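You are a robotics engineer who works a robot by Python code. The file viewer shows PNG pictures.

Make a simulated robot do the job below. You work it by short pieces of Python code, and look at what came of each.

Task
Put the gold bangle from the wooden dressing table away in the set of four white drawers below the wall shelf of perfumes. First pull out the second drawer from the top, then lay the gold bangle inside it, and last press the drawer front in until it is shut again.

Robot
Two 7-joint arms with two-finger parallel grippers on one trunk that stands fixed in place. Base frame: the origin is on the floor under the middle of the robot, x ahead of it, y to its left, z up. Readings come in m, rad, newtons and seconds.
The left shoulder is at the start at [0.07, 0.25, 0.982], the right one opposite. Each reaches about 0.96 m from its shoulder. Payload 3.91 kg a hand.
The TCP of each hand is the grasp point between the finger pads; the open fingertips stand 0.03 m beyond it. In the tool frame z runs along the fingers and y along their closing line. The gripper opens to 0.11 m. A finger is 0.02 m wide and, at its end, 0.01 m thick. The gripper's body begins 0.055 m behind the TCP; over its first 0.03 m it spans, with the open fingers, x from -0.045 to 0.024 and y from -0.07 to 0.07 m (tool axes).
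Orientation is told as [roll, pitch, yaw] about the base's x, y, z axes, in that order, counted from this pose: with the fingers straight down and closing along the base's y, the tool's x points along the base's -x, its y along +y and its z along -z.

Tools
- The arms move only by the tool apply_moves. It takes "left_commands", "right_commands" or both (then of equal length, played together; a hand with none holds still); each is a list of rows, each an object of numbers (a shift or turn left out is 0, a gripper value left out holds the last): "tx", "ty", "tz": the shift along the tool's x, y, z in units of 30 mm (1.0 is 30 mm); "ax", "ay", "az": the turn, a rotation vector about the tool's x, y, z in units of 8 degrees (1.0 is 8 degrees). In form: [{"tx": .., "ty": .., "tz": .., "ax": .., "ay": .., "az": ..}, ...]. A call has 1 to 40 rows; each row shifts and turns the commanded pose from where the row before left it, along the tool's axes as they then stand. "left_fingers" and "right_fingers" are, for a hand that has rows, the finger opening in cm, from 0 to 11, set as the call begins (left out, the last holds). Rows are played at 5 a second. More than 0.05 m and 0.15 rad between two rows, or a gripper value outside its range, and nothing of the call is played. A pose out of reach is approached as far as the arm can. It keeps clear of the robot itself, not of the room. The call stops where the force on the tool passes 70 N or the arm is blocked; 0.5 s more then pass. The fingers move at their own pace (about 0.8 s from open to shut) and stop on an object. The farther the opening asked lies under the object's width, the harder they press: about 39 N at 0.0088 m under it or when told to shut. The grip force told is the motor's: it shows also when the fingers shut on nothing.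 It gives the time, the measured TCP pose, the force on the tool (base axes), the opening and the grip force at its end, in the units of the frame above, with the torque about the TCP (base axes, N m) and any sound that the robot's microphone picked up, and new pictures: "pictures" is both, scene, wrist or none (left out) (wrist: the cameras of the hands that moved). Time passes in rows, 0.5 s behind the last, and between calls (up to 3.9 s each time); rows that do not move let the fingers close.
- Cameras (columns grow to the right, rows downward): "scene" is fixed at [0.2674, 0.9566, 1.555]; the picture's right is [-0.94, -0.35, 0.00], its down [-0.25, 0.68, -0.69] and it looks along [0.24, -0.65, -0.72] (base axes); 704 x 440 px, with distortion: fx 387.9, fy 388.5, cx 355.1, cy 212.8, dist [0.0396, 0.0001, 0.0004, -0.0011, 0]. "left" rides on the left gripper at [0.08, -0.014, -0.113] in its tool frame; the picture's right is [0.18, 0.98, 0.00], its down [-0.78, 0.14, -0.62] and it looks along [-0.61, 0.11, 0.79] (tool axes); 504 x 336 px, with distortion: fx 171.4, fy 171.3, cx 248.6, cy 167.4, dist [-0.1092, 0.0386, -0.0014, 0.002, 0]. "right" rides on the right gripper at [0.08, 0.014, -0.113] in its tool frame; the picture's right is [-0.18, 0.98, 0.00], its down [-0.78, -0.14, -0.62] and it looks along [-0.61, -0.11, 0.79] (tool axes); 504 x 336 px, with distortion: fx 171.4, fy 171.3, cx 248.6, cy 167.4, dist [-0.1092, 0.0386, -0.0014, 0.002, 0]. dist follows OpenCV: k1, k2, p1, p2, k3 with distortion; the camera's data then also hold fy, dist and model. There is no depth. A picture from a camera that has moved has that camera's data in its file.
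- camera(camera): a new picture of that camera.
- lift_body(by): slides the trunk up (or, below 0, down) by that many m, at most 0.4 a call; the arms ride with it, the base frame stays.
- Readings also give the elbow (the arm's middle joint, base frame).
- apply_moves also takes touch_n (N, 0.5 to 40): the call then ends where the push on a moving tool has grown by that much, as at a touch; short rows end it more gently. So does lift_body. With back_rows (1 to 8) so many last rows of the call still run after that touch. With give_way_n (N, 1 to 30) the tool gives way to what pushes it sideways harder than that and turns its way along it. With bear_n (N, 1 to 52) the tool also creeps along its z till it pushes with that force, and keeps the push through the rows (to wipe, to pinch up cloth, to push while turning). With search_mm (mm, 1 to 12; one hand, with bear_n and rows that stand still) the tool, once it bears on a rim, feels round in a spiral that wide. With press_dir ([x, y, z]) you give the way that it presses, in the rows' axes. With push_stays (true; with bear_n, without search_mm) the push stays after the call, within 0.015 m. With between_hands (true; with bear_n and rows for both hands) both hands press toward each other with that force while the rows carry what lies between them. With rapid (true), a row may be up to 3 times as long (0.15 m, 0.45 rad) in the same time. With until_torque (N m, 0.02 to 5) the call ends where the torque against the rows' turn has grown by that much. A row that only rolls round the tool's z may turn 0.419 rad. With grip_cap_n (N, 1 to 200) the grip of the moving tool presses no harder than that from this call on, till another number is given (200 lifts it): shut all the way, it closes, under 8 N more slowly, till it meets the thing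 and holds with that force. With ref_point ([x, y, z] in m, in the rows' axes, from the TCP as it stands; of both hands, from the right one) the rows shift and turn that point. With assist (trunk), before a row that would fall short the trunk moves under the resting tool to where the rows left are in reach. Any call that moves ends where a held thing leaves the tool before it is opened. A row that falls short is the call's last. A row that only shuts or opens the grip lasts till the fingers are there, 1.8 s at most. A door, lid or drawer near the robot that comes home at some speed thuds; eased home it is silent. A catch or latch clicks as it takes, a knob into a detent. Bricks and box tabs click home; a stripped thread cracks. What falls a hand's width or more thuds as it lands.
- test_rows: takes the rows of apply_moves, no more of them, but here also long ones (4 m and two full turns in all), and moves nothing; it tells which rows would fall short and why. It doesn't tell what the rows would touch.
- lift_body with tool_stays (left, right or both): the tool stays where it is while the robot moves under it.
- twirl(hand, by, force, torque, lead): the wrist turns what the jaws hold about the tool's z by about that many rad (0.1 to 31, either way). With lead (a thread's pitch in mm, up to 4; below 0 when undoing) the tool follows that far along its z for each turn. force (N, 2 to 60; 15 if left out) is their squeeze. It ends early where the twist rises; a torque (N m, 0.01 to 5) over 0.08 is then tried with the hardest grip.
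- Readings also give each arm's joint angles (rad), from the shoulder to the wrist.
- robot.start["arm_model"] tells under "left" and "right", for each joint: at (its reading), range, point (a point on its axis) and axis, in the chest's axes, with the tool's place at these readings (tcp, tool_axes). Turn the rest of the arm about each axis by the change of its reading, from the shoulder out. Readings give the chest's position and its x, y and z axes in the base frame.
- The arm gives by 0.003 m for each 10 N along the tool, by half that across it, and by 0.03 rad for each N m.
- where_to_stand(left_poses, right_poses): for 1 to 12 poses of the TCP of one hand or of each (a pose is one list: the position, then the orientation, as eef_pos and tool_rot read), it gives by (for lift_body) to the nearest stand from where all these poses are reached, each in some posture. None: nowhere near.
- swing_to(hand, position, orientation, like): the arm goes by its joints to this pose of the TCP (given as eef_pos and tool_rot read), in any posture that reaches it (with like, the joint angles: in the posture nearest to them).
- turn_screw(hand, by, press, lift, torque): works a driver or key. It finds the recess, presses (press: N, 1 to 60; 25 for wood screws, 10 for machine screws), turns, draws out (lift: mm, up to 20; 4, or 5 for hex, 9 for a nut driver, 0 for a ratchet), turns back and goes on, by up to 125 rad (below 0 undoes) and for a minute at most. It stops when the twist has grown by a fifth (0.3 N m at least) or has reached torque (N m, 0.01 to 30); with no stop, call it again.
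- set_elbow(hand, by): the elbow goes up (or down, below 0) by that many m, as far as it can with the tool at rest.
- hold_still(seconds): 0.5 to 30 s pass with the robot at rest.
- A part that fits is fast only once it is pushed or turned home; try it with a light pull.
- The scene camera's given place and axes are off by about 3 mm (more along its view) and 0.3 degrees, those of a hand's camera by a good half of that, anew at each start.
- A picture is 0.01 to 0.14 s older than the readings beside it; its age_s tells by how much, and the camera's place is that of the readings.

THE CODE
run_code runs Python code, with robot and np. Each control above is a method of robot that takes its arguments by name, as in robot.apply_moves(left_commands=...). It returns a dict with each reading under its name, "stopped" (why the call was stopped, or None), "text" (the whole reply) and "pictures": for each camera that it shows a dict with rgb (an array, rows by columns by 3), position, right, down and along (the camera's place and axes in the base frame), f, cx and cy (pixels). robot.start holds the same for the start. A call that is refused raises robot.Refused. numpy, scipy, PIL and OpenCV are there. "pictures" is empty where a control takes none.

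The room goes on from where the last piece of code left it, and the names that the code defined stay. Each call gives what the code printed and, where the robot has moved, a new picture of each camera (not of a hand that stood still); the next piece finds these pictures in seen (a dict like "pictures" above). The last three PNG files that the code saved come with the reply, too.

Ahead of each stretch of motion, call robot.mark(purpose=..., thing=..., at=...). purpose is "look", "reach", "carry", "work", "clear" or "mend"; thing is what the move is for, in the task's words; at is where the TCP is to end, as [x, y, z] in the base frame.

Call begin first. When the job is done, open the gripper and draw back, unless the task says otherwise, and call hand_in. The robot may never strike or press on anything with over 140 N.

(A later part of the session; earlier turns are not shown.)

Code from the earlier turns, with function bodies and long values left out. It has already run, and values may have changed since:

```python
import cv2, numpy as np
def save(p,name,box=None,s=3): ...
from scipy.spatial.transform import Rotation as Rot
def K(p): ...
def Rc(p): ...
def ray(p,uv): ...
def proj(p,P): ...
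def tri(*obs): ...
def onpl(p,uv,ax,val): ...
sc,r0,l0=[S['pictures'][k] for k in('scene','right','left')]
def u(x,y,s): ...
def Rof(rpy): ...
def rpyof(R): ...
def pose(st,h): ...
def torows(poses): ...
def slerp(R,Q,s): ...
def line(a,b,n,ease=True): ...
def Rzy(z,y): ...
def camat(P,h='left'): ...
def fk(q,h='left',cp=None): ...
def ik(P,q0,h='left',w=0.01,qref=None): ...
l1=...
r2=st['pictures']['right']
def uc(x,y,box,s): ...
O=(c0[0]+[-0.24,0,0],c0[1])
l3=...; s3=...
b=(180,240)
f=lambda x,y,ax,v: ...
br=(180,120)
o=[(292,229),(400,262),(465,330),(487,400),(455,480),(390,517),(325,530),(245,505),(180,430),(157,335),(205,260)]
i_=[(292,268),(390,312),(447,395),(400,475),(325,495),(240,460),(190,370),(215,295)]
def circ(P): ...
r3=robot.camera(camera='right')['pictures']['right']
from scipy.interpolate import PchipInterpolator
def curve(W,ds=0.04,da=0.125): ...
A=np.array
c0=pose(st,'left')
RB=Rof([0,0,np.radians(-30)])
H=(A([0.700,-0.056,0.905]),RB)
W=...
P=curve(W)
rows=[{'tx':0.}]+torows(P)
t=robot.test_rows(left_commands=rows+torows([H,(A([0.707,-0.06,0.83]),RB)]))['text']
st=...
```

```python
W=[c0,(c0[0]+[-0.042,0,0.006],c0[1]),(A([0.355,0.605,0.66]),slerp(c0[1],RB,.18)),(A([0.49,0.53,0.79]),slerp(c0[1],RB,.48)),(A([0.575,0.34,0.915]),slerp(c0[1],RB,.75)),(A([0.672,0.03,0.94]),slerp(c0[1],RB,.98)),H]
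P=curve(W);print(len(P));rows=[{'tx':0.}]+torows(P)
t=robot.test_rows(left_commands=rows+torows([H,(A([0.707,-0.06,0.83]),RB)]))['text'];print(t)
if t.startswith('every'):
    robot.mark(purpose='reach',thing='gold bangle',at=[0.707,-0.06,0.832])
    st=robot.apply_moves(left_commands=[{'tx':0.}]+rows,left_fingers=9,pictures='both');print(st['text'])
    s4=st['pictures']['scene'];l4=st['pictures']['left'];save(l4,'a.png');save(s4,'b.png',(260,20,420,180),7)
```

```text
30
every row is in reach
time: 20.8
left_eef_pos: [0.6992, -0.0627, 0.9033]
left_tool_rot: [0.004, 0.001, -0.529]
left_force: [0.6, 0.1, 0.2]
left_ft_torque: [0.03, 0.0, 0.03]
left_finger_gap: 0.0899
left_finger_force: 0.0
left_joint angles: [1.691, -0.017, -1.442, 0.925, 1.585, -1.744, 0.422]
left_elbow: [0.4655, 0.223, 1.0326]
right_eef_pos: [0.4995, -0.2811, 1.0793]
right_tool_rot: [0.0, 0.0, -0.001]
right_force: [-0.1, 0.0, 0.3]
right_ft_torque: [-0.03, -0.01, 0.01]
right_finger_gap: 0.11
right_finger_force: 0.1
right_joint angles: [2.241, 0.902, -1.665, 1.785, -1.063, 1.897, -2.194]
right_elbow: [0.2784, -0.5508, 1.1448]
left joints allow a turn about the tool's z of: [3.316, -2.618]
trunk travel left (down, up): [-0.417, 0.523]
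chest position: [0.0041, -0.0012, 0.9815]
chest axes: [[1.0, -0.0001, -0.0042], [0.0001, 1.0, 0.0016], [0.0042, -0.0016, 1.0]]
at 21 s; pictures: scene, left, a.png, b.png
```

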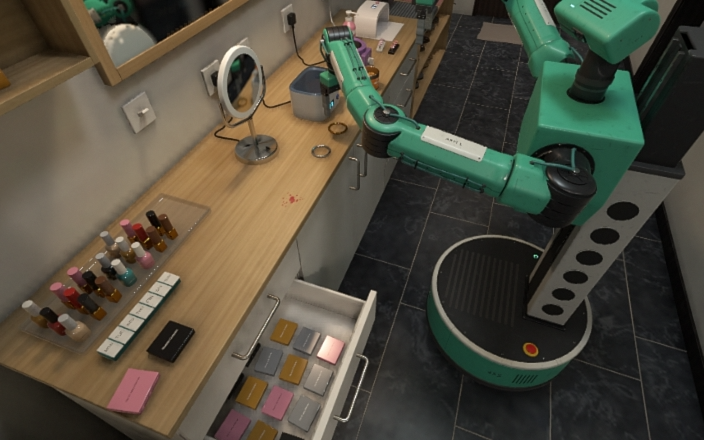

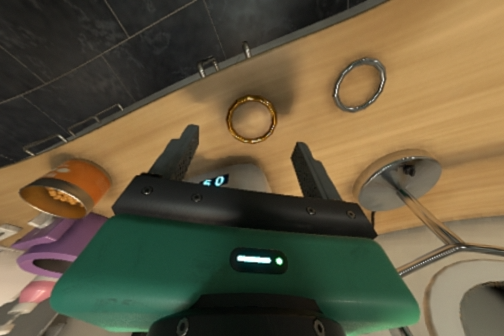

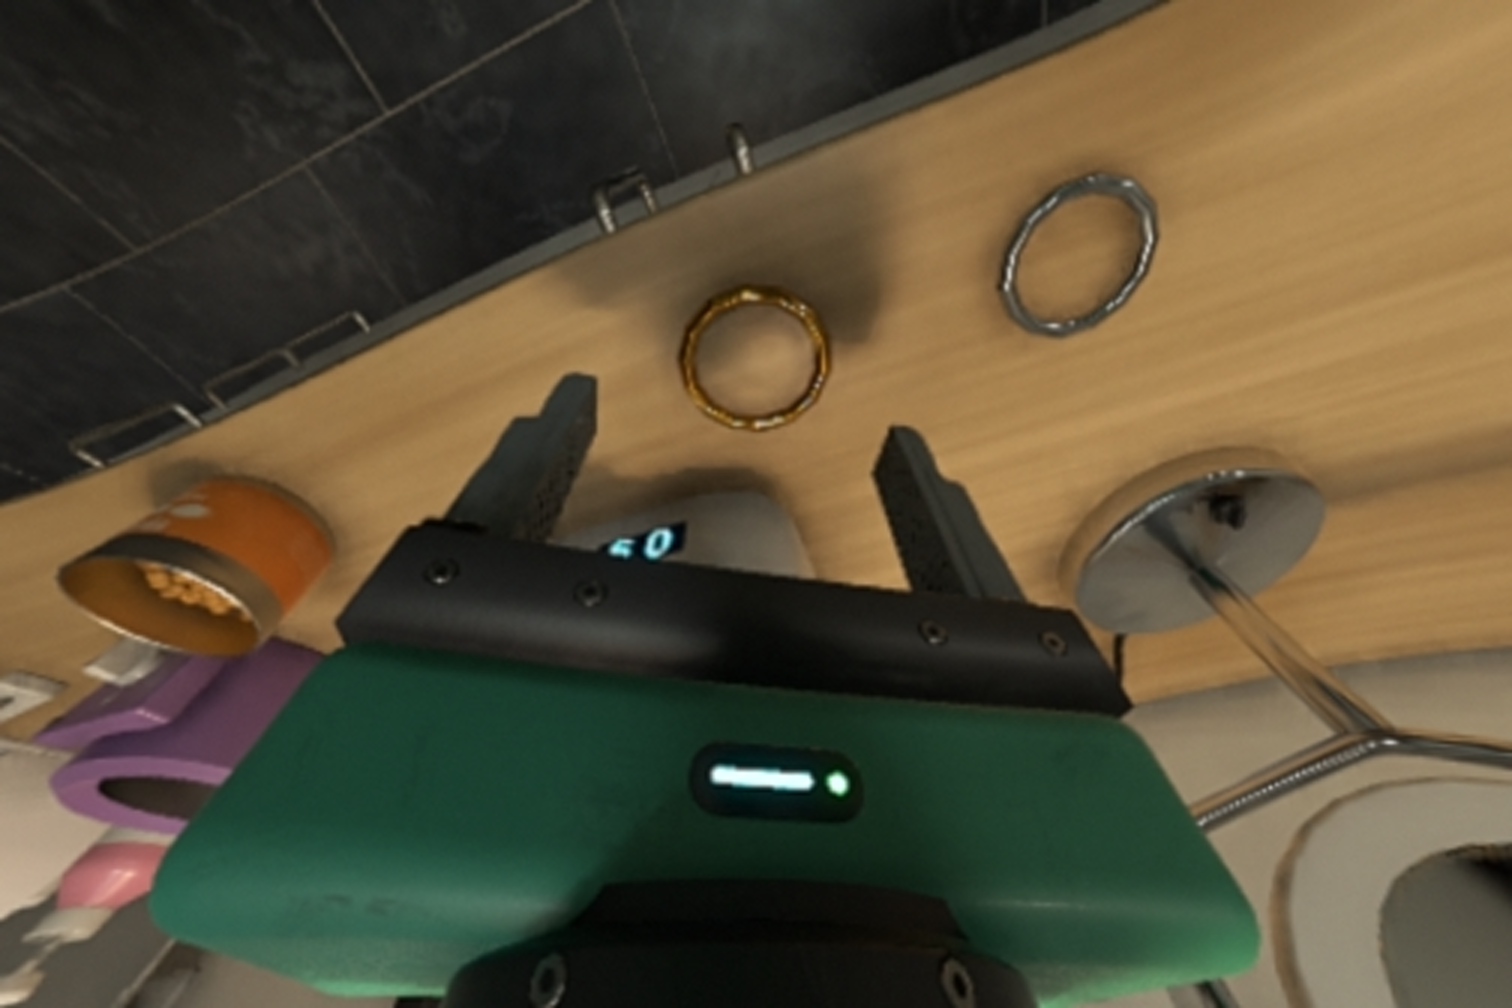

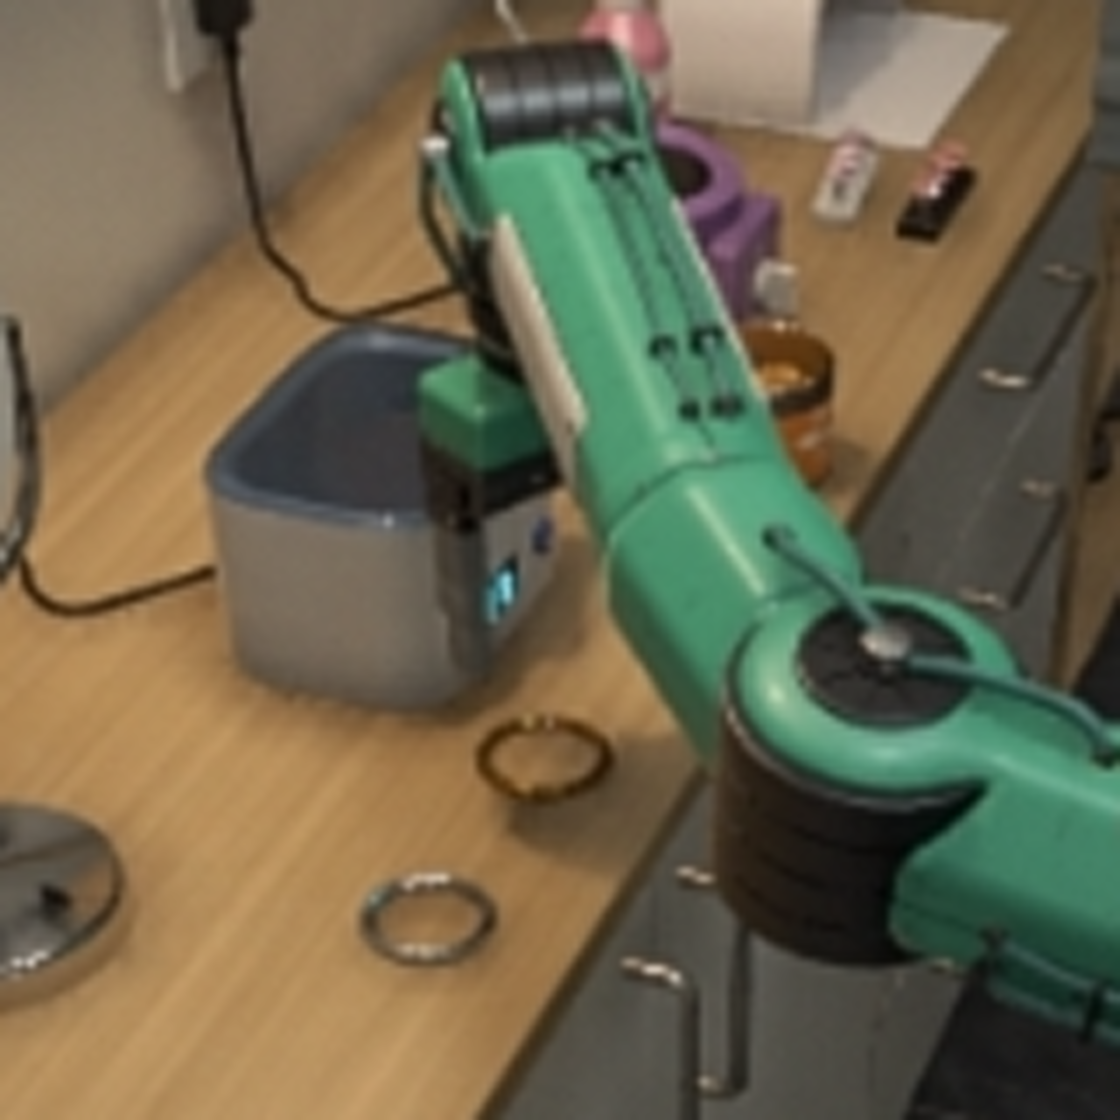

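```python
o=[(755,285),(790,290),(820,315),(832,350),(825,388),(798,420),(760,431),(720,424),(690,396),(679,358),(688,322),(716,294)]
for z in(0.80,0.804,0.81): print(z,circ(A([onpl(l4,u(*a,3),2,z) for a in o])))
cen=circ(A([onpl(l4,u(*a,3),2,0.804) for a in o]))[0];uv=proj(l4,[*cen,0.804])[0]
print(tri((l4,uv),(l0,u(234,503,3))),tri((l4,uv),(r0,u(608,441,3))),tri((l4,uv),(sc,u(845,320,2.5))))
so=[(1098,172),(1135,180),(1158,207),(1157,252),(1138,290),(1100,322),(1058,336),(1020,325),(1000,292),(1005,250),(1030,212),(1062,184)]
cs=circ(A([onpl(l4,u(*a,3),2,0.804) for a in so]));uv=proj(l4,[*cs[0],0.804])[0];print(cs,tri((l4,uv),(r0,u(752,419,3))))
print('edge',[onpl(l4,u(*a,3),2,0.80) for a in[(600,234),(1000,74),(300,372)]])
print('cleaner',[onpl(l4,u(*a,3),2,0.81) for a in[(570,535),(690,493),(755,492),(790,520),(812,575)]])
print('fingertips',[onpl(l4,u(*a,3),2,0.8733) for a in[(596,378),(596,430),(890,427),(873,470)]])
```

```text
0.8 (array([ 0.71 , -0.062]), np.float64(0.06911236001701386))
0.804 (array([ 0.708, -0.061]), np.float64(0.06784756924775234))
0.81 (array([ 0.706, -0.061]), np.float64(0.0659193031788474))
(array([ 0.705, -0.062,  0.808]), [0.0016, 0.0016]) (array([ 0.709, -0.062,  0.801]), [0.0003, 0.0003]) (array([ 0.704, -0.06 ,  0.815]), [0.0006, 0.0006])
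(array([0.71 , 0.076]), np.float64(0.0628324544090588)) (array([0.708, 0.074, 0.807]), [0.0006, 0.0006])
edge [array([ 0.637, -0.101,  0.8  ]), array([0.638, 0.051, 0.8  ]), array([ 0.635, -0.265,  0.8  ])]
cleaner [array([ 0.762, -0.188,  0.81 ]), array([ 0.759, -0.115,  0.81 ]), array([ 0.77 , -0.084,  0.81 ]), array([ 0.794, -0.072,  0.81 ]), array([ 0.838, -0.073,  0.81 ])]
fingertips [array([ 0.667, -0.1  ,  0.873]), array([ 0.683, -0.109,  0.873]), array([ 0.715, -0.02 ,  0.873]), array([ 0.73 , -0.028,  0.873])]
at 21 s; pictures: none, as the robot has not moved
```

```python
robot.mark(purpose='reach',thing='gold bangle',at=[0.708,-0.0605,0.831])
st=robot.apply_moves(left_commands=torows(line(pose(st,'left'),(A([0.708,-0.0605,0.856]),RB),3)),left_fingers=9)
print(st['left_eef_pos'],st['left_tool_rot'],st['left_force'])
st=robot.apply_moves(left_commands=torows(line(pose(st,'left'),(A([0.708,-0.0605,0.8308]),RB),6)),touch_n=3,pictures='both');print(st['text'])
l5=st['pictures']['left'];save(l5,'a.png',(150,80,350,220),7)
```

```text
[0.7075, -0.0577, 0.8557] [0.0, 0.009, -0.52] [-0.2, 0.1, -0.5]
time: 24.1
left_eef_pos: [0.7074, -0.0594, 0.8303]
left_tool_rot: [-0.001, -0.006, -0.52]
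left_force: [-0.3, -0.4, 0.7]
left_ft_torque: [0.1, 0.03, 0.06]
left_finger_gap: 0.0899
left_finger_force: 0.0
left_joint angles: [1.581, -0.002, -1.475, 0.944, 1.52, -1.644, 0.424]
left_elbow: [0.4726, 0.2289, 0.992]
right_eef_pos: [0.4993, -0.2808, 1.0794]
right_tool_rot: [0.0, 0.0, -0.001]
right_force: [-0.1, -0.2, -0.2]
right_ft_torque: [0.0, 0.01, 0.0]
right_finger_gap: 0.11
right_finger_force: 0.0
right_joint angles: [2.234, 0.908, -1.667, 1.796, -1.066, 1.888, -2.192]
right_elbow: [0.2763, -0.5528, 1.1449]
left joints allow a turn about the tool's z of: [3.316, -2.618]
trunk travel left (down, up): [-0.422, 0.518]
chest position: [0.0049, -0.001, 0.9875]
chest axes: [[1.0, 0.0, -0.0041], [0.0, 1.0, 0.0013], [0.0041, -0.0013, 1.0]]
at 24 s; pictures: scene, left, a.png
```

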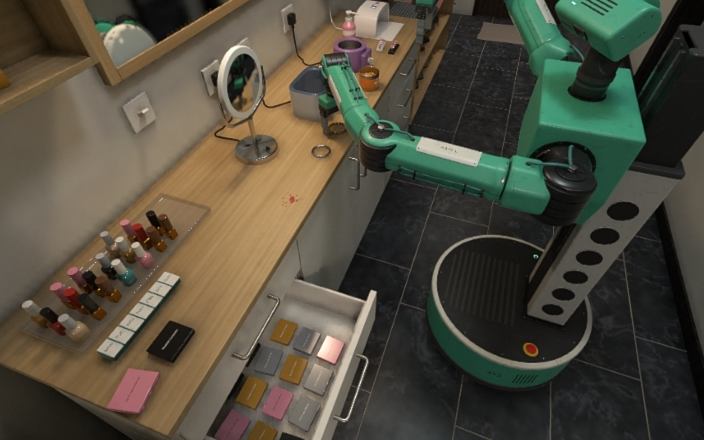

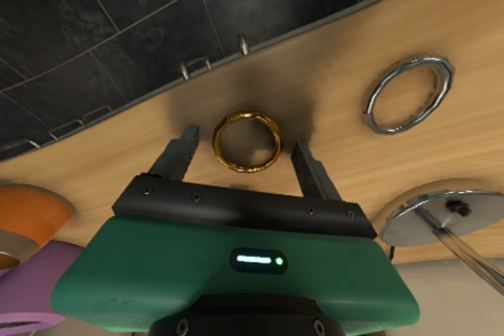

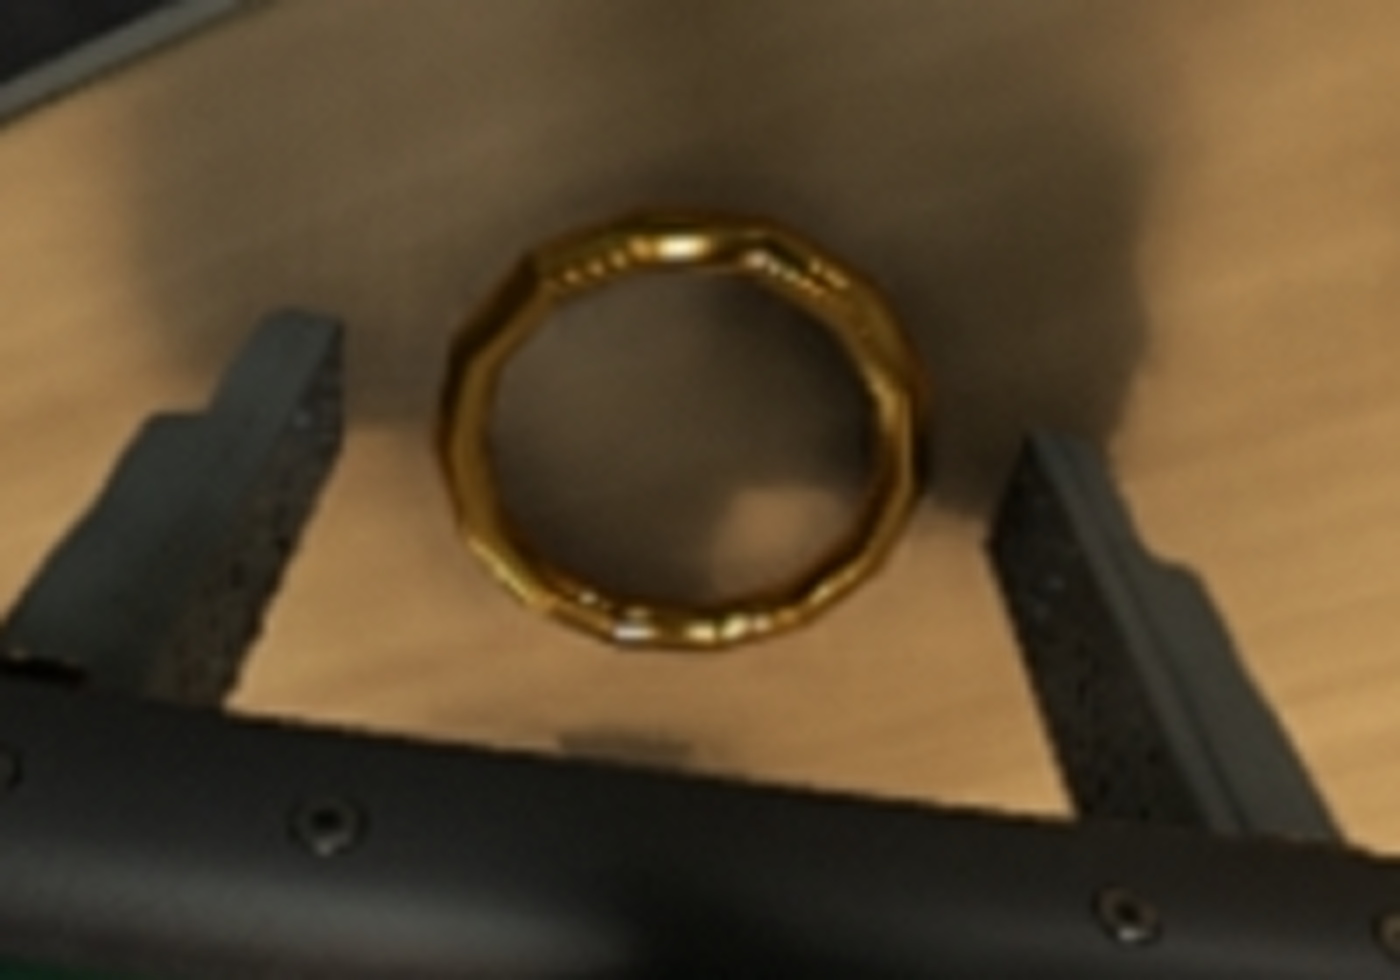

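```python
o5=[(650,208),(770,215),(868,282),(922,380),(926,470),(886,562),(810,624),(716,652),(612,644),(522,604),(460,535),(437,440),(458,340),(530,255)]
c5=circ(A([onpl(l5,uc(*a,(150,80),7),2,0.804) for a in o5]));print(c5)
X=tri((l4,proj(l4,[*cen,0.804])[0]),(l5,proj(l5,[*c5[0],0.804])[0]));print(X)
X2=tri((l0,u(234,503,3)),(l5,proj(l5,[*c5[0],0.804])[0]));print(X2)
if X2[0][2]>0.802 and c5[1]>0.066:
    st=robot.apply_moves(left_commands=[{'tx':0.}]*2,left_fingers=0,grip_cap_n=15,pictures='wrist');print(st['text'])
    l6=st['pictures']['left'];save(l6,'a.png',(150,80,350,220),7)
```

```text
(array([ 0.709, -0.062]), np.float64(0.06809775916749147))
(array([ 0.707, -0.061,  0.807]), [0.0, 0.0])
(array([ 0.705, -0.061,  0.808]), [0.0015, 0.0015])
time: 26.1
left_eef_pos: [0.707, -0.0609, 0.8304]
left_tool_rot: [0.0, -0.003, -0.53]
left_force: [1.2, 0.4, 0.6]
left_mean force: [-0.09, 0.05, 0.18]
left_ft_torque: [0.01, 0.01, 0.01]
left_finger_gap: 0.0665
left_finger_force: 14.5
left_joint angles: [1.581, -0.005, -1.475, 0.941, 1.52, -1.648, 0.415]
left_elbow: [0.4678, 0.2309, 0.9945]
right_eef_pos: [0.4995, -0.281, 1.0793]
right_tool_rot: [0.0, 0.0, -0.001]
right_force: [0.3, -0.4, 0.1]
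right_mean force: [0.13, -0.16, -0.11]
right_ft_torque: [0.02, 0.0, -0.01]
right_finger_gap: 0.11
right_finger_force: 0.0
right_joint angles: [2.234, 0.908, -1.667, 1.796, -1.066, 1.888, -2.192]
right_elbow: [0.2763, -0.5528, 1.1449]
left joints allow a turn about the tool's z of: [3.316, -2.618]
trunk travel left (down, up): [-0.422, 0.518]
chest position: [0.0051, -0.0011, 0.9874]
chest axes: [[1.0, 0.0, -0.0043], [0.0, 1.0, 0.0014], [0.0043, -0.0014, 1.0]]
at 26 s; pictures: scene, left, a.png
```

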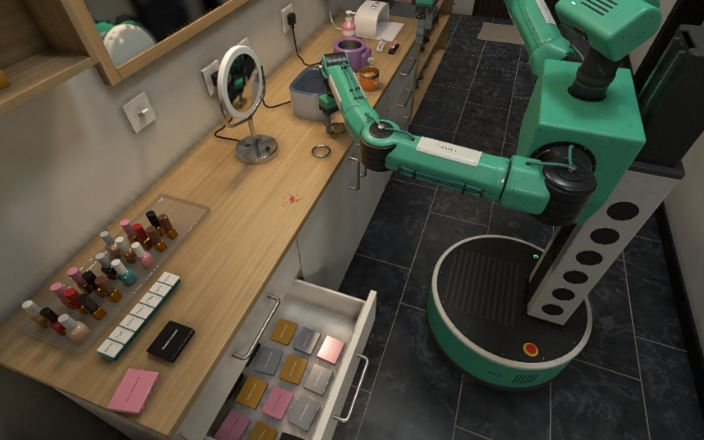

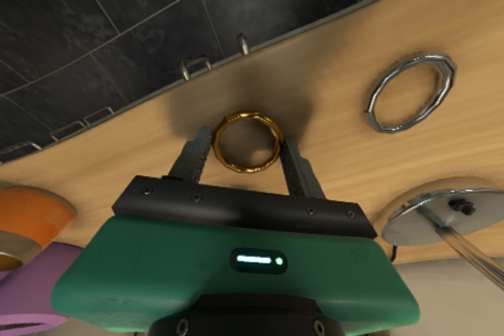

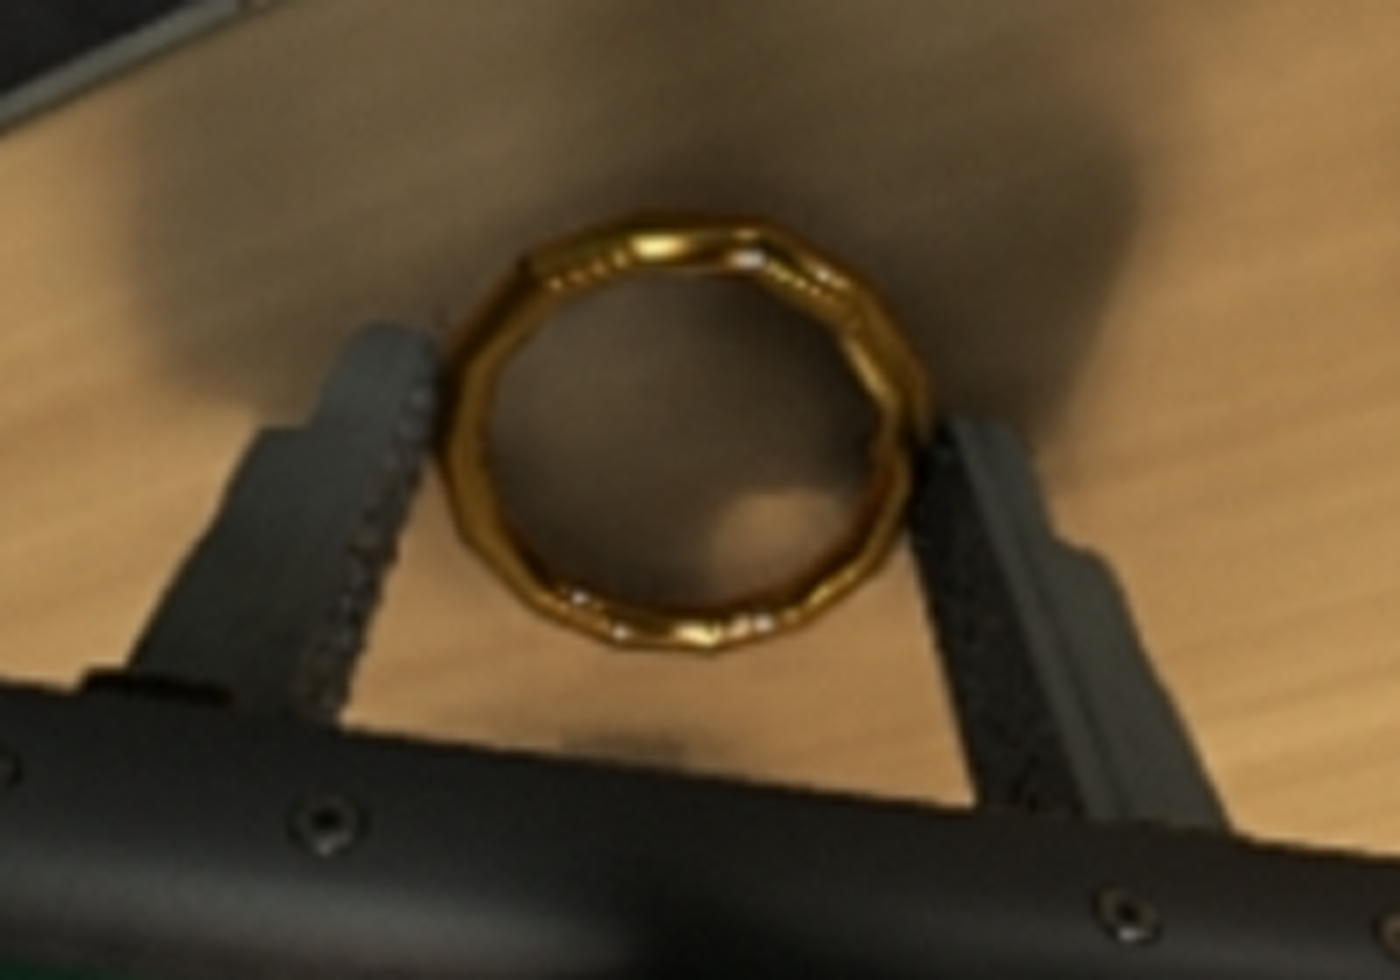

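```python
c0=pose(st,'left');Y=lambda d:Rof([0,0,np.radians(d)])
D1=(A([0.537,0.446,0.61]),Y(90))
W=[c0,(A([0.702,-0.055,0.875]),Y(-30)),(A([0.675,0.05,0.905]),Y(-12)),(A([0.575,0.33,0.885]),Y(52)),(A([0.535,0.435,0.78]),Y(83)),D1]
P=curve(W,ds=0.035,da=0.12);print(len(P));rows=torows(P)
t=robot.test_rows(left_commands=rows+torows([D1,(A([0.54,0.446,0.485]),Y(90))]))['text'];print(t)
if t.startswith('every'):
    robot.mark(purpose='carry',thing='gold bangle',at=[0.54,0.444,0.49])
    st=robot.apply_moves(left_commands=rows,pictures='both');print(st['text'])
    s7=st['pictures']['scene'];l7=st['pictures']['left'];save(l7,'a.png');save(s7,'b.png',(180,200,480,440),5)
```

```text
27
every row is in reach
time: 32.5
left_eef_pos: [0.5375, 0.4465, 0.6071]
left_tool_rot: [-0.001, 0.002, 1.572]
left_force: [0.3, 0.2, -1.1]
left_ft_torque: [-0.01, -0.01, 0.01]
left_finger_gap: 0.0665
left_finger_force: 13.8
left_joint angles: [1.194, 1.182, -1.574, 1.7, 1.377, -1.237, 2.124]
left_elbow: [0.2291, 0.6146, 0.9255]
right_eef_pos: [0.4983, -0.279, 1.0801]
right_tool_rot: [-0.002, 0.0, -0.001]
right_force: [-0.1, -0.3, 0.2]
right_ft_torque: [-0.01, 0.0, -0.02]
right_finger_gap: 0.11
right_finger_force: 0.1
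right_joint angles: [2.234, 0.908, -1.667, 1.792, -1.068, 1.888, -2.194]
right_elbow: [0.2776, -0.5531, 1.1445]
left joints allow a turn about the tool's z of: [5.061, -0.873]
trunk travel left (down, up): [-0.422, 0.518]
chest position: [0.0028, 0.0005, 0.986]
chest axes: [[1.0, 0.0, -0.0034], [0.0, 1.0, -0.0005], [0.0034, 0.0005, 1.0]]
at 33 s; pictures: scene, left, a.png, b.png
```

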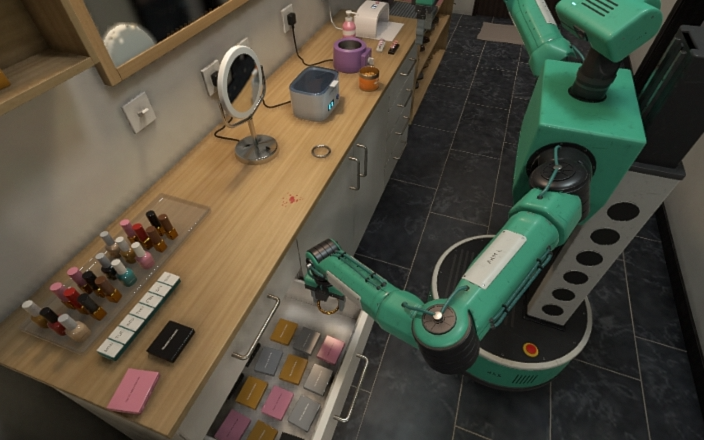

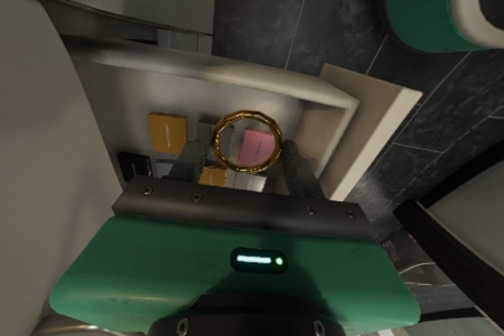

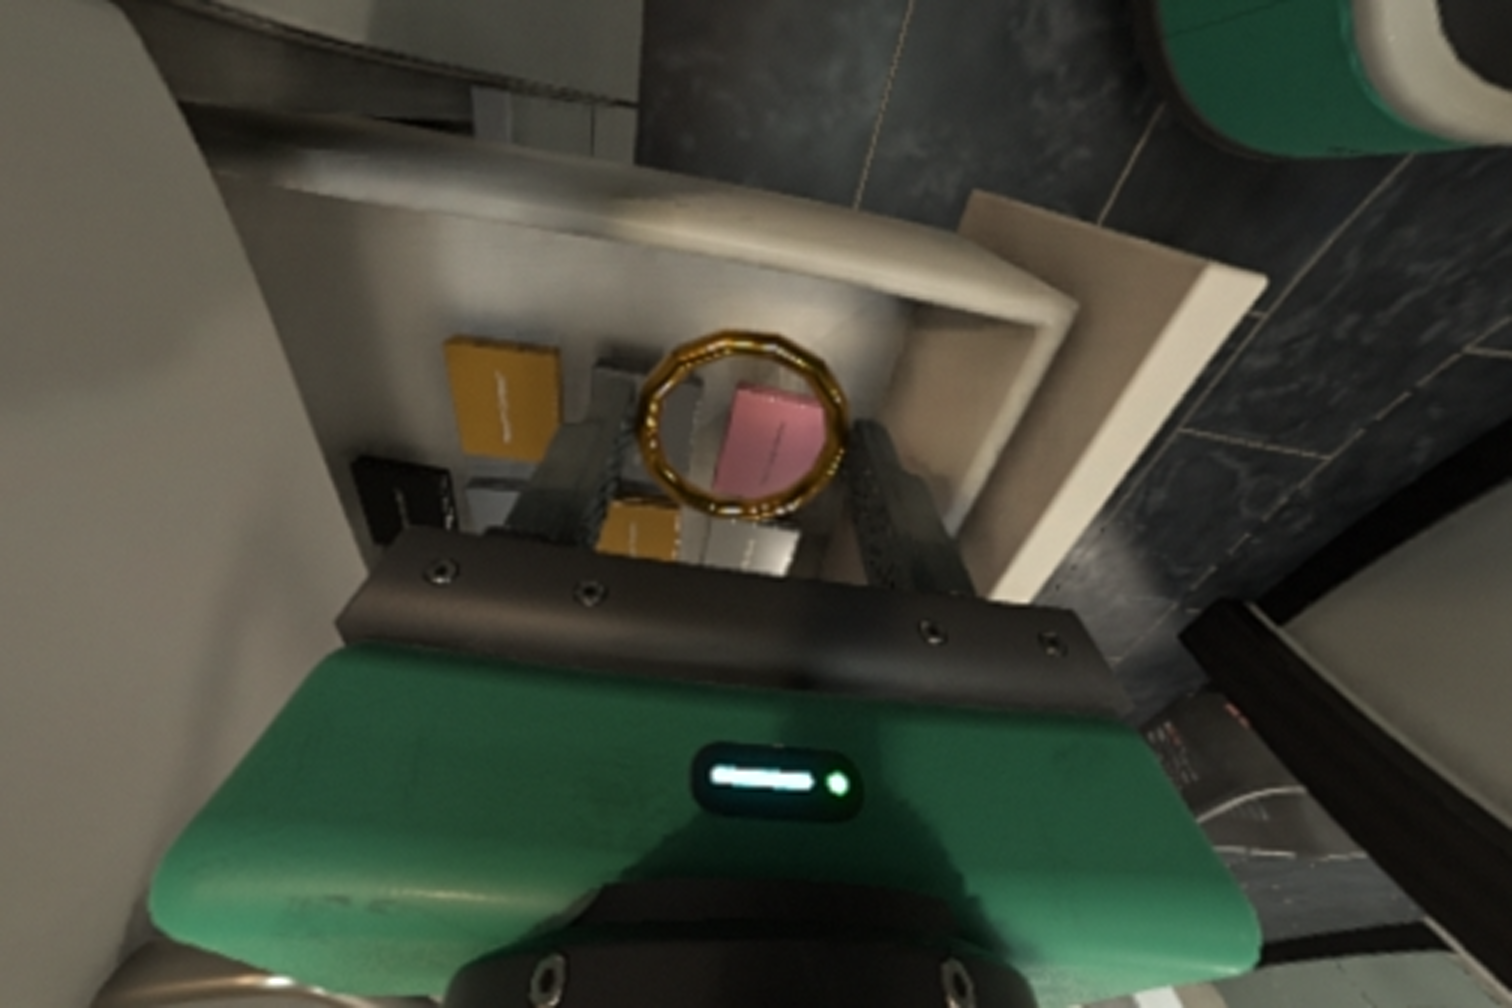

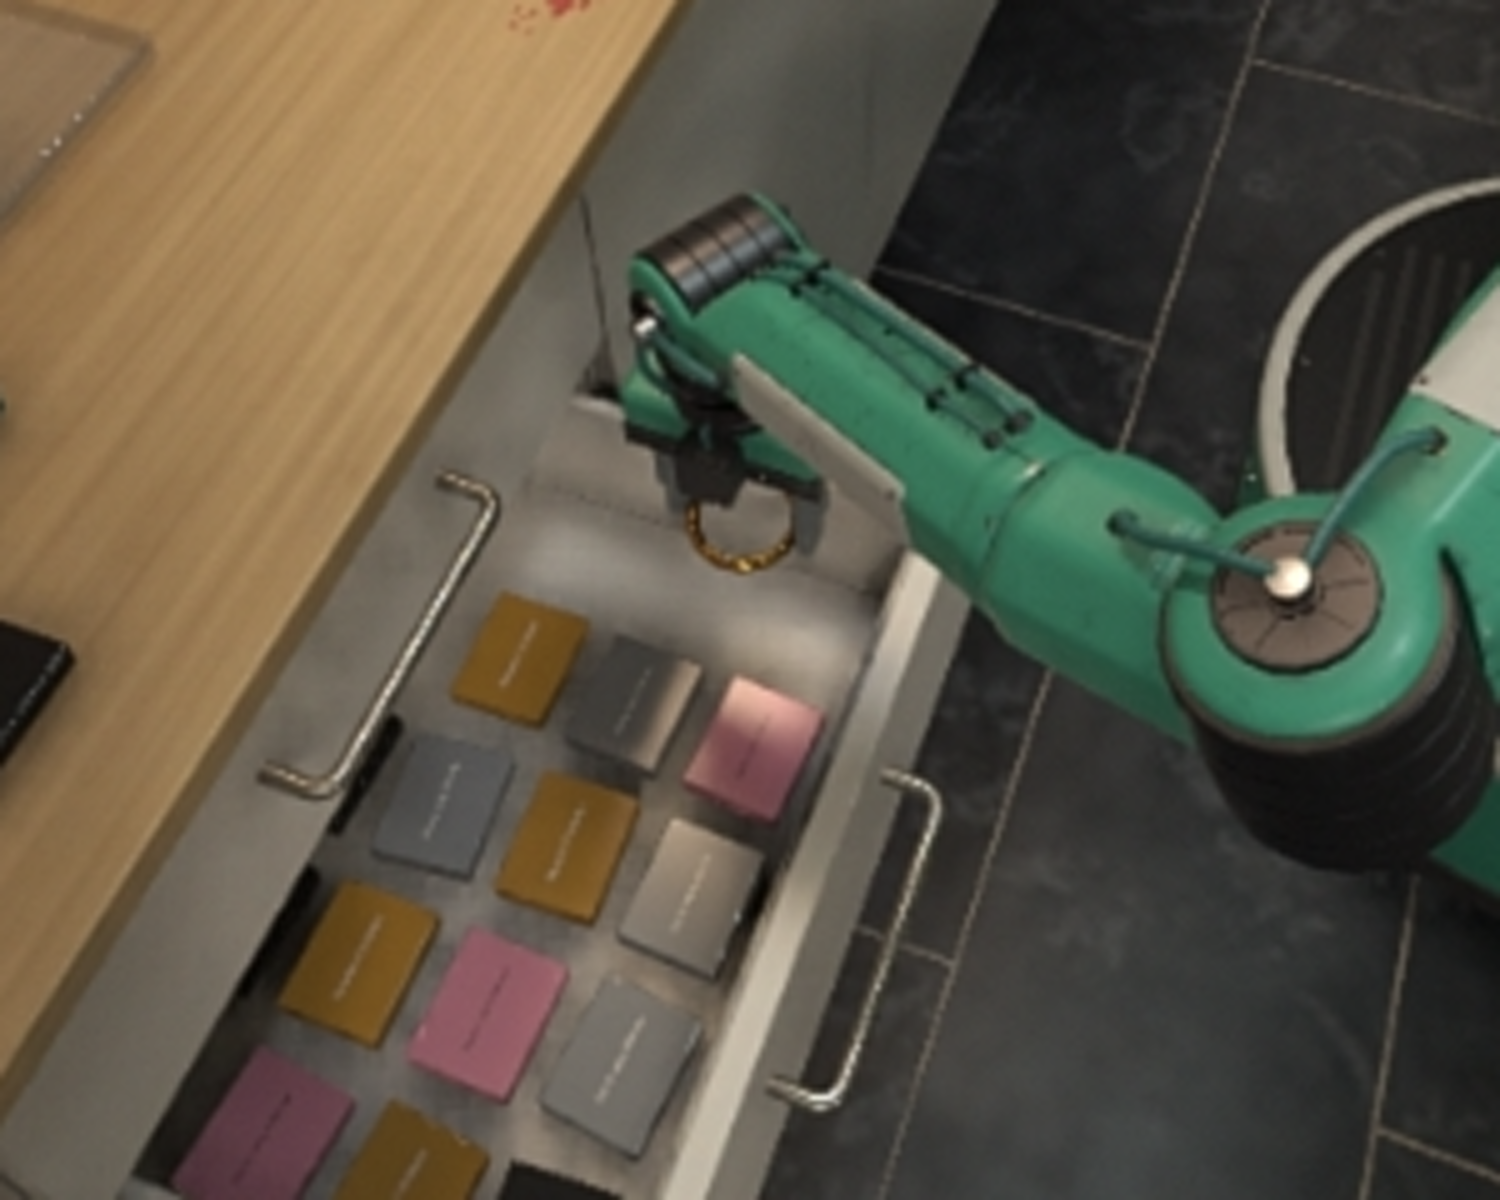

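```python
b=(180,240)
for a,c in[((444,342),(507,394)),((558,353),(588,419)),((465,452),(452,490)),((737,390),(737,477)),((592,365),(618,433))]:
    print(tri((l7,u(*a,3)),(s3,uc(*c,b,5))))
print('front corner',tri((l7,u(1268,280,3)),(s3,uc(983,259,b,5))),onpl(l7,u(1268,280,3),2,0.595))
for z in(0.46,0.47):
    print(z,'compact base',[onpl(l7,u(*a,3),2,z) for a in[(452,335),(558,347),(600,358),(740,383)]],'floor corner',onpl(l7,u(915,305,3),2,z))
for z in(0.54,0.55,0.56): print(z,'side top',[onpl(l7,u(*a,3),2,z) for a in[(1040,326),(1078,303),(700,252),(400,203)]])
```

```text
(array([0.685, 0.48 , 0.477]), [0.0018, 0.0018])
(array([0.63 , 0.477, 0.475]), [0.0004, 0.0004])
(array([0.685, 0.546, 0.477]), [0.0006, 0.0006])
(array([0.535, 0.481, 0.475]), [0.003, 0.003])
(array([0.611, 0.48 , 0.477]), [0.0015, 0.0015])
front corner (array([0.423, 0.369, 0.599]), [0.0036, 0.0036]) [0.422 0.372 0.595]
0.46 compact base [array([0.692, 0.483, 0.46 ]), array([0.635, 0.481, 0.46 ]), array([0.612, 0.483, 0.46 ]), array([0.535, 0.485, 0.46 ])] floor corner [0.456 0.426 0.46 ]
0.47 compact base [array([0.687, 0.479, 0.47 ]), array([0.631, 0.476, 0.47 ]), array([0.61 , 0.479, 0.47 ]), array([0.536, 0.48 , 0.47 ])] floor corner [0.46  0.424 0.47 ]
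0.54 side top [array([0.438, 0.406, 0.54 ]), array([0.428, 0.395, 0.54 ]), array([0.562, 0.405, 0.54 ]), array([0.661, 0.405, 0.54 ])]
0.55 side top [array([0.444, 0.403, 0.55 ]), array([0.435, 0.393, 0.55 ]), array([0.562, 0.403, 0.55 ]), array([0.655, 0.403, 0.55 ])]
0.56 side top [array([0.451, 0.401, 0.56 ]), array([0.442, 0.392, 0.56 ]), array([0.561, 0.4  , 0.56 ]), array([0.649, 0.401, 0.56 ])]
at 33 s; pictures: none, as the robot has not moved
```

```python
robot.mark(purpose='carry',thing='gold bangle',at=[0.545,0.442,0.494])
st=robot.apply_moves(left_commands=torows(line(pose(st,'left'),(A([0.545,0.4435,0.52]),Y(90)),6)))
print(st['left_eef_pos'],st['left_tool_rot'],st['left_force'],st['stopped'])
if np.linalg.norm(st['left_force'])<4 and not st['stopped']:
    st=robot.apply_moves(left_commands=torows(line(pose(st,'left'),(A([0.545,0.442,0.488]),Y(90)),10,ease=False)),touch_n=2.5,pictures='both');print(st['text'])
    l8=st['pictures']['left'];save(l8,'a.png',(130,50,370,220),6);save(st['pictures']['scene'],'b.png',(250,260,400,380),8)
```

```text
[0.5456, 0.4424, 0.5199] [-0.001, 0.0, 1.572] [0.3, -0.2, 0.3] None
time: 36.5
left_eef_pos: [0.5427, 0.4448, 0.4893]
left_tool_rot: [-0.001, 0.0, 1.572]
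left_force: [-0.1, -0.9, -0.6]
left_ft_torque: [-0.02, 0.0, -0.02]
left_finger_gap: 0.0665
left_finger_force: 14.7
left_joint angles: [1.037, 1.04, -1.634, 1.487, 1.318, -1.03, 2.1]
left_elbow: [0.2569, 0.5866, 0.876]
right_eef_pos: [0.4983, -0.279, 1.0801]
right_tool_rot: [-0.002, 0.0, -0.001]
right_force: [-0.9, -0.5, 1.0]
right_ft_torque: [0.02, 0.02, -0.01]
right_finger_gap: 0.11
right_finger_force: 0.1
right_joint angles: [2.232, 0.908, -1.669, 1.794, -1.068, 1.888, -2.194]
right_elbow: [0.279, -0.5534, 1.1459]
left joints allow a turn about the tool's z of: [5.061, -0.873]
trunk travel left (down, up): [-0.422, 0.518]
chest position: [0.0041, -0.0, 0.9874]
chest axes: [[1.0, 0.0, -0.0034], [0.0, 1.0, -0.0004], [0.0034, 0.0004, 1.0]]
at 37 s; pictures: scene, left, a.png, b.png
```

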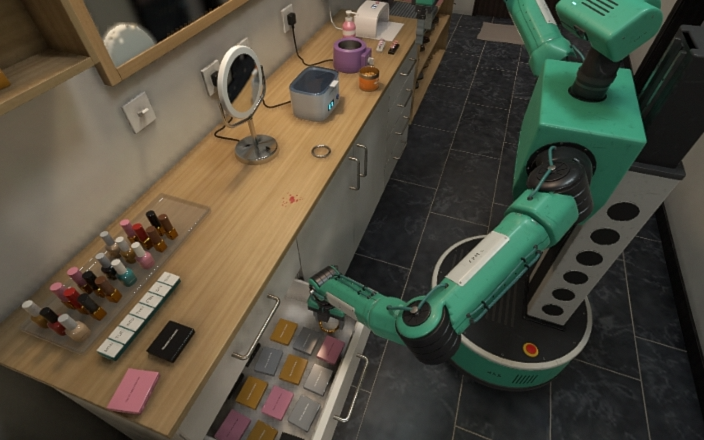

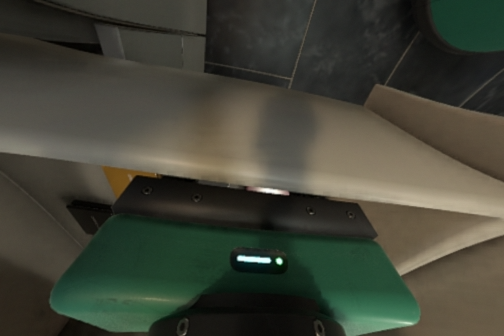

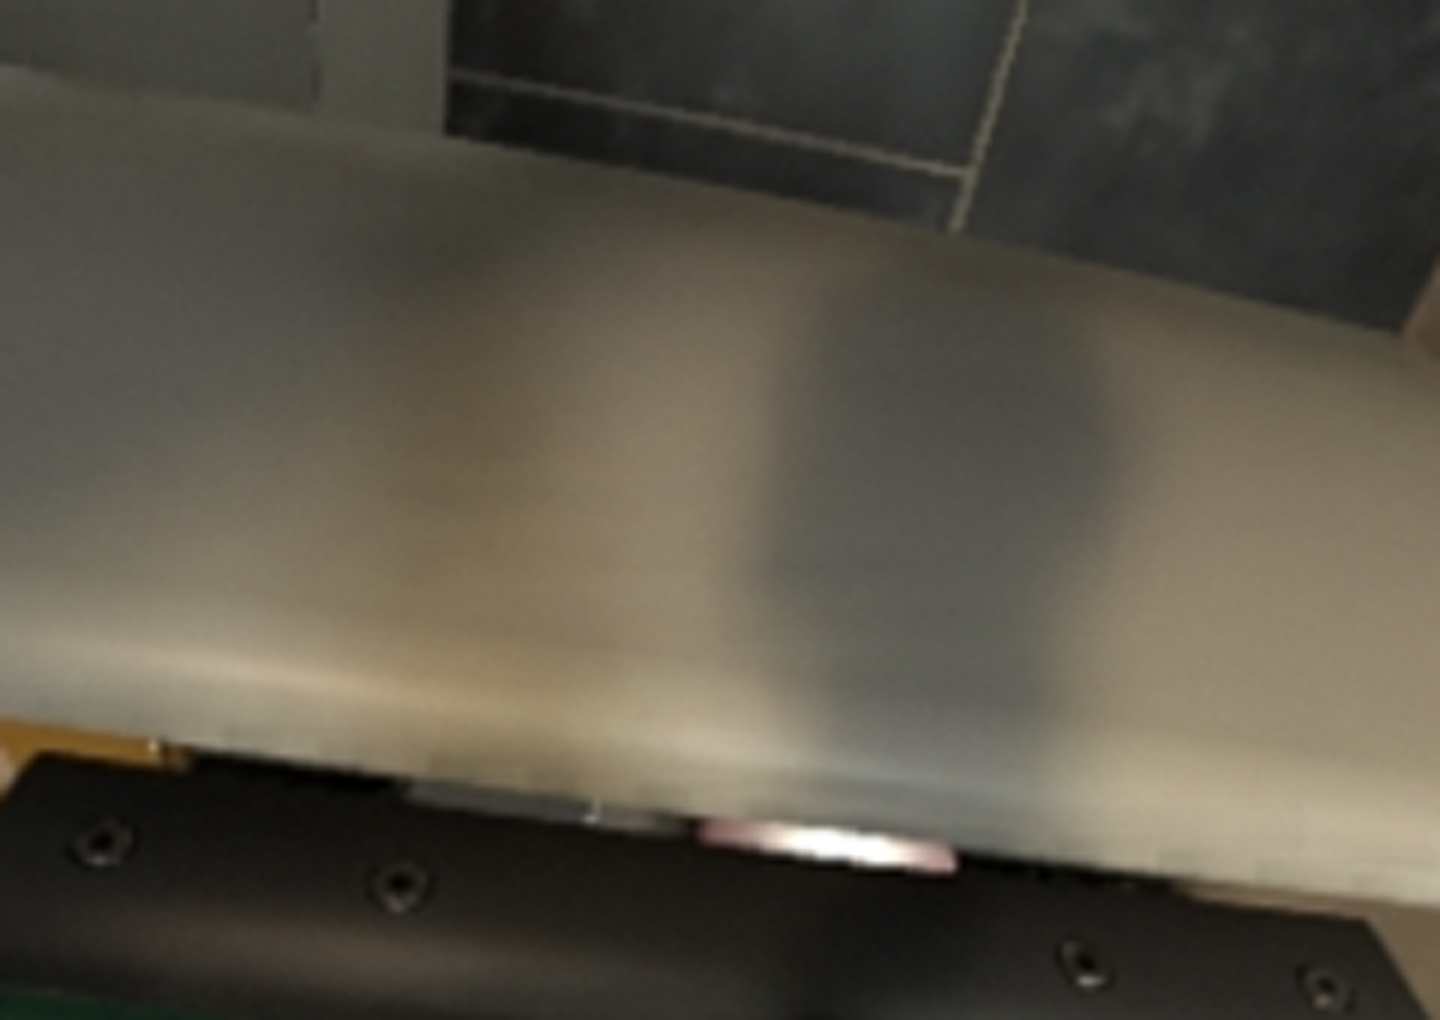

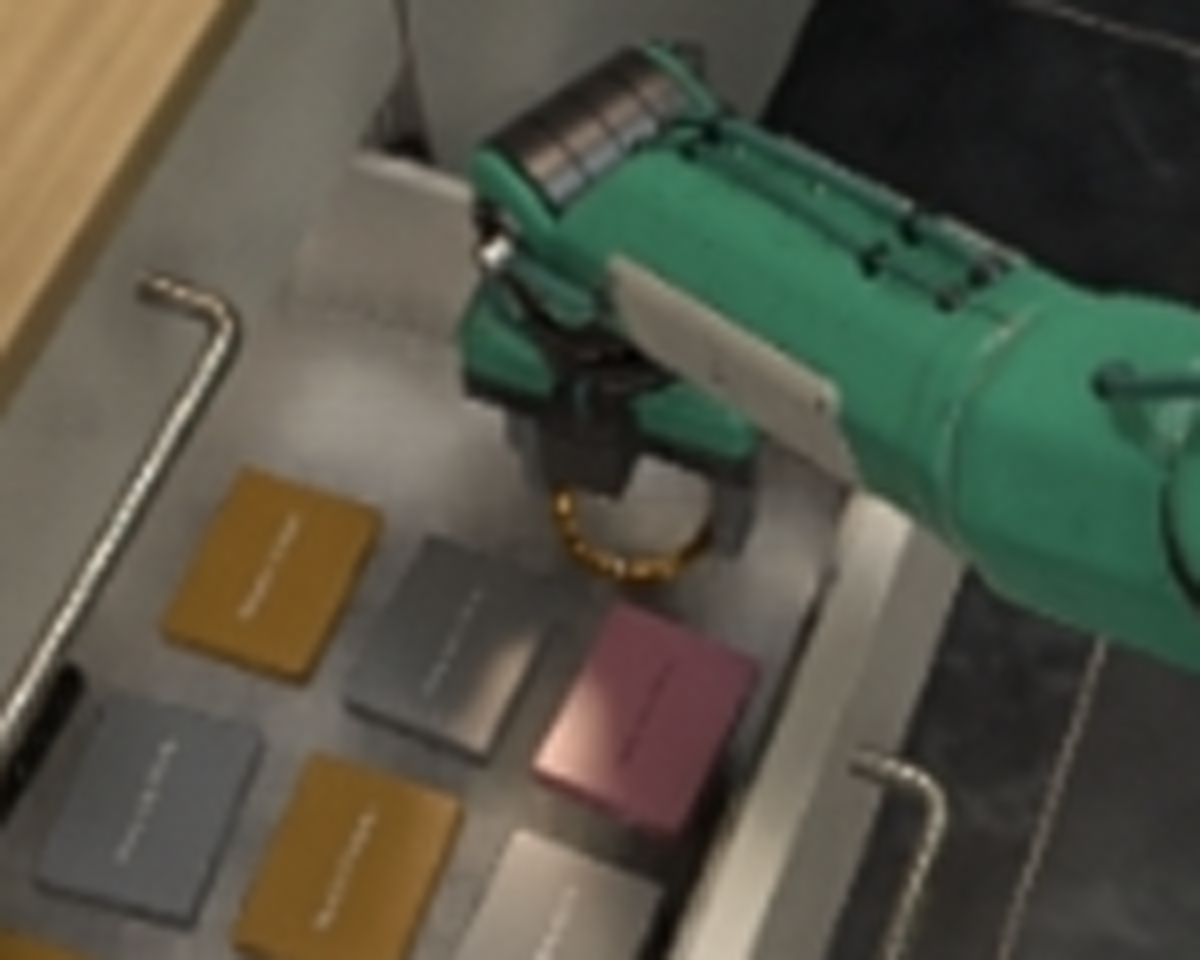

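```python
st=robot.apply_moves(left_commands=[{'tz':0.002/0.03}]*7,touch_n=2.5,pictures='scene');print(st['text'])
save(st['pictures']['scene'],'b.png',(250,260,400,380),8)
```

```text
time: 38.0
left_eef_pos: [0.5431, 0.4416, 0.4835]
left_tool_rot: [-0.001, 0.0, 1.572]
left_force: [-0.5, 0.7, 0.0]
left_ft_torque: [-0.01, 0.02, 0.0]
left_finger_gap: 0.0665
left_finger_force: 14.1
left_joint angles: [1.047, 1.031, -1.66, 1.477, 1.323, -1.014, 2.101]
left_elbow: [0.2604, 0.582, 0.8758]
right_eef_pos: [0.4983, -0.2791, 1.08]
right_tool_rot: [-0.002, 0.0, -0.001]
right_force: [-0.2, 0.0, 0.1]
right_ft_torque: [0.02, 0.0, -0.02]
right_finger_gap: 0.11
right_finger_force: 0.1
right_joint angles: [2.232, 0.908, -1.669, 1.794, -1.068, 1.888, -2.194]
right_elbow: [0.279, -0.5534, 1.1459]
left joints allow a turn about the tool's z of: [5.061, -0.873]
trunk travel left (down, up): [-0.422, 0.518]
chest position: [0.004, -0.0001, 0.9873]
chest axes: [[1.0, 0.0, -0.0033], [0.0, 1.0, -0.0004], [0.0033, 0.0004, 1.0]]
stopped in row 5 (left hand): the force on the tool changed by as much as was asked; the commanded pose now lies on the row's line, as far along as the tool got
at 38 s; pictures: scene, left, b.png
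```

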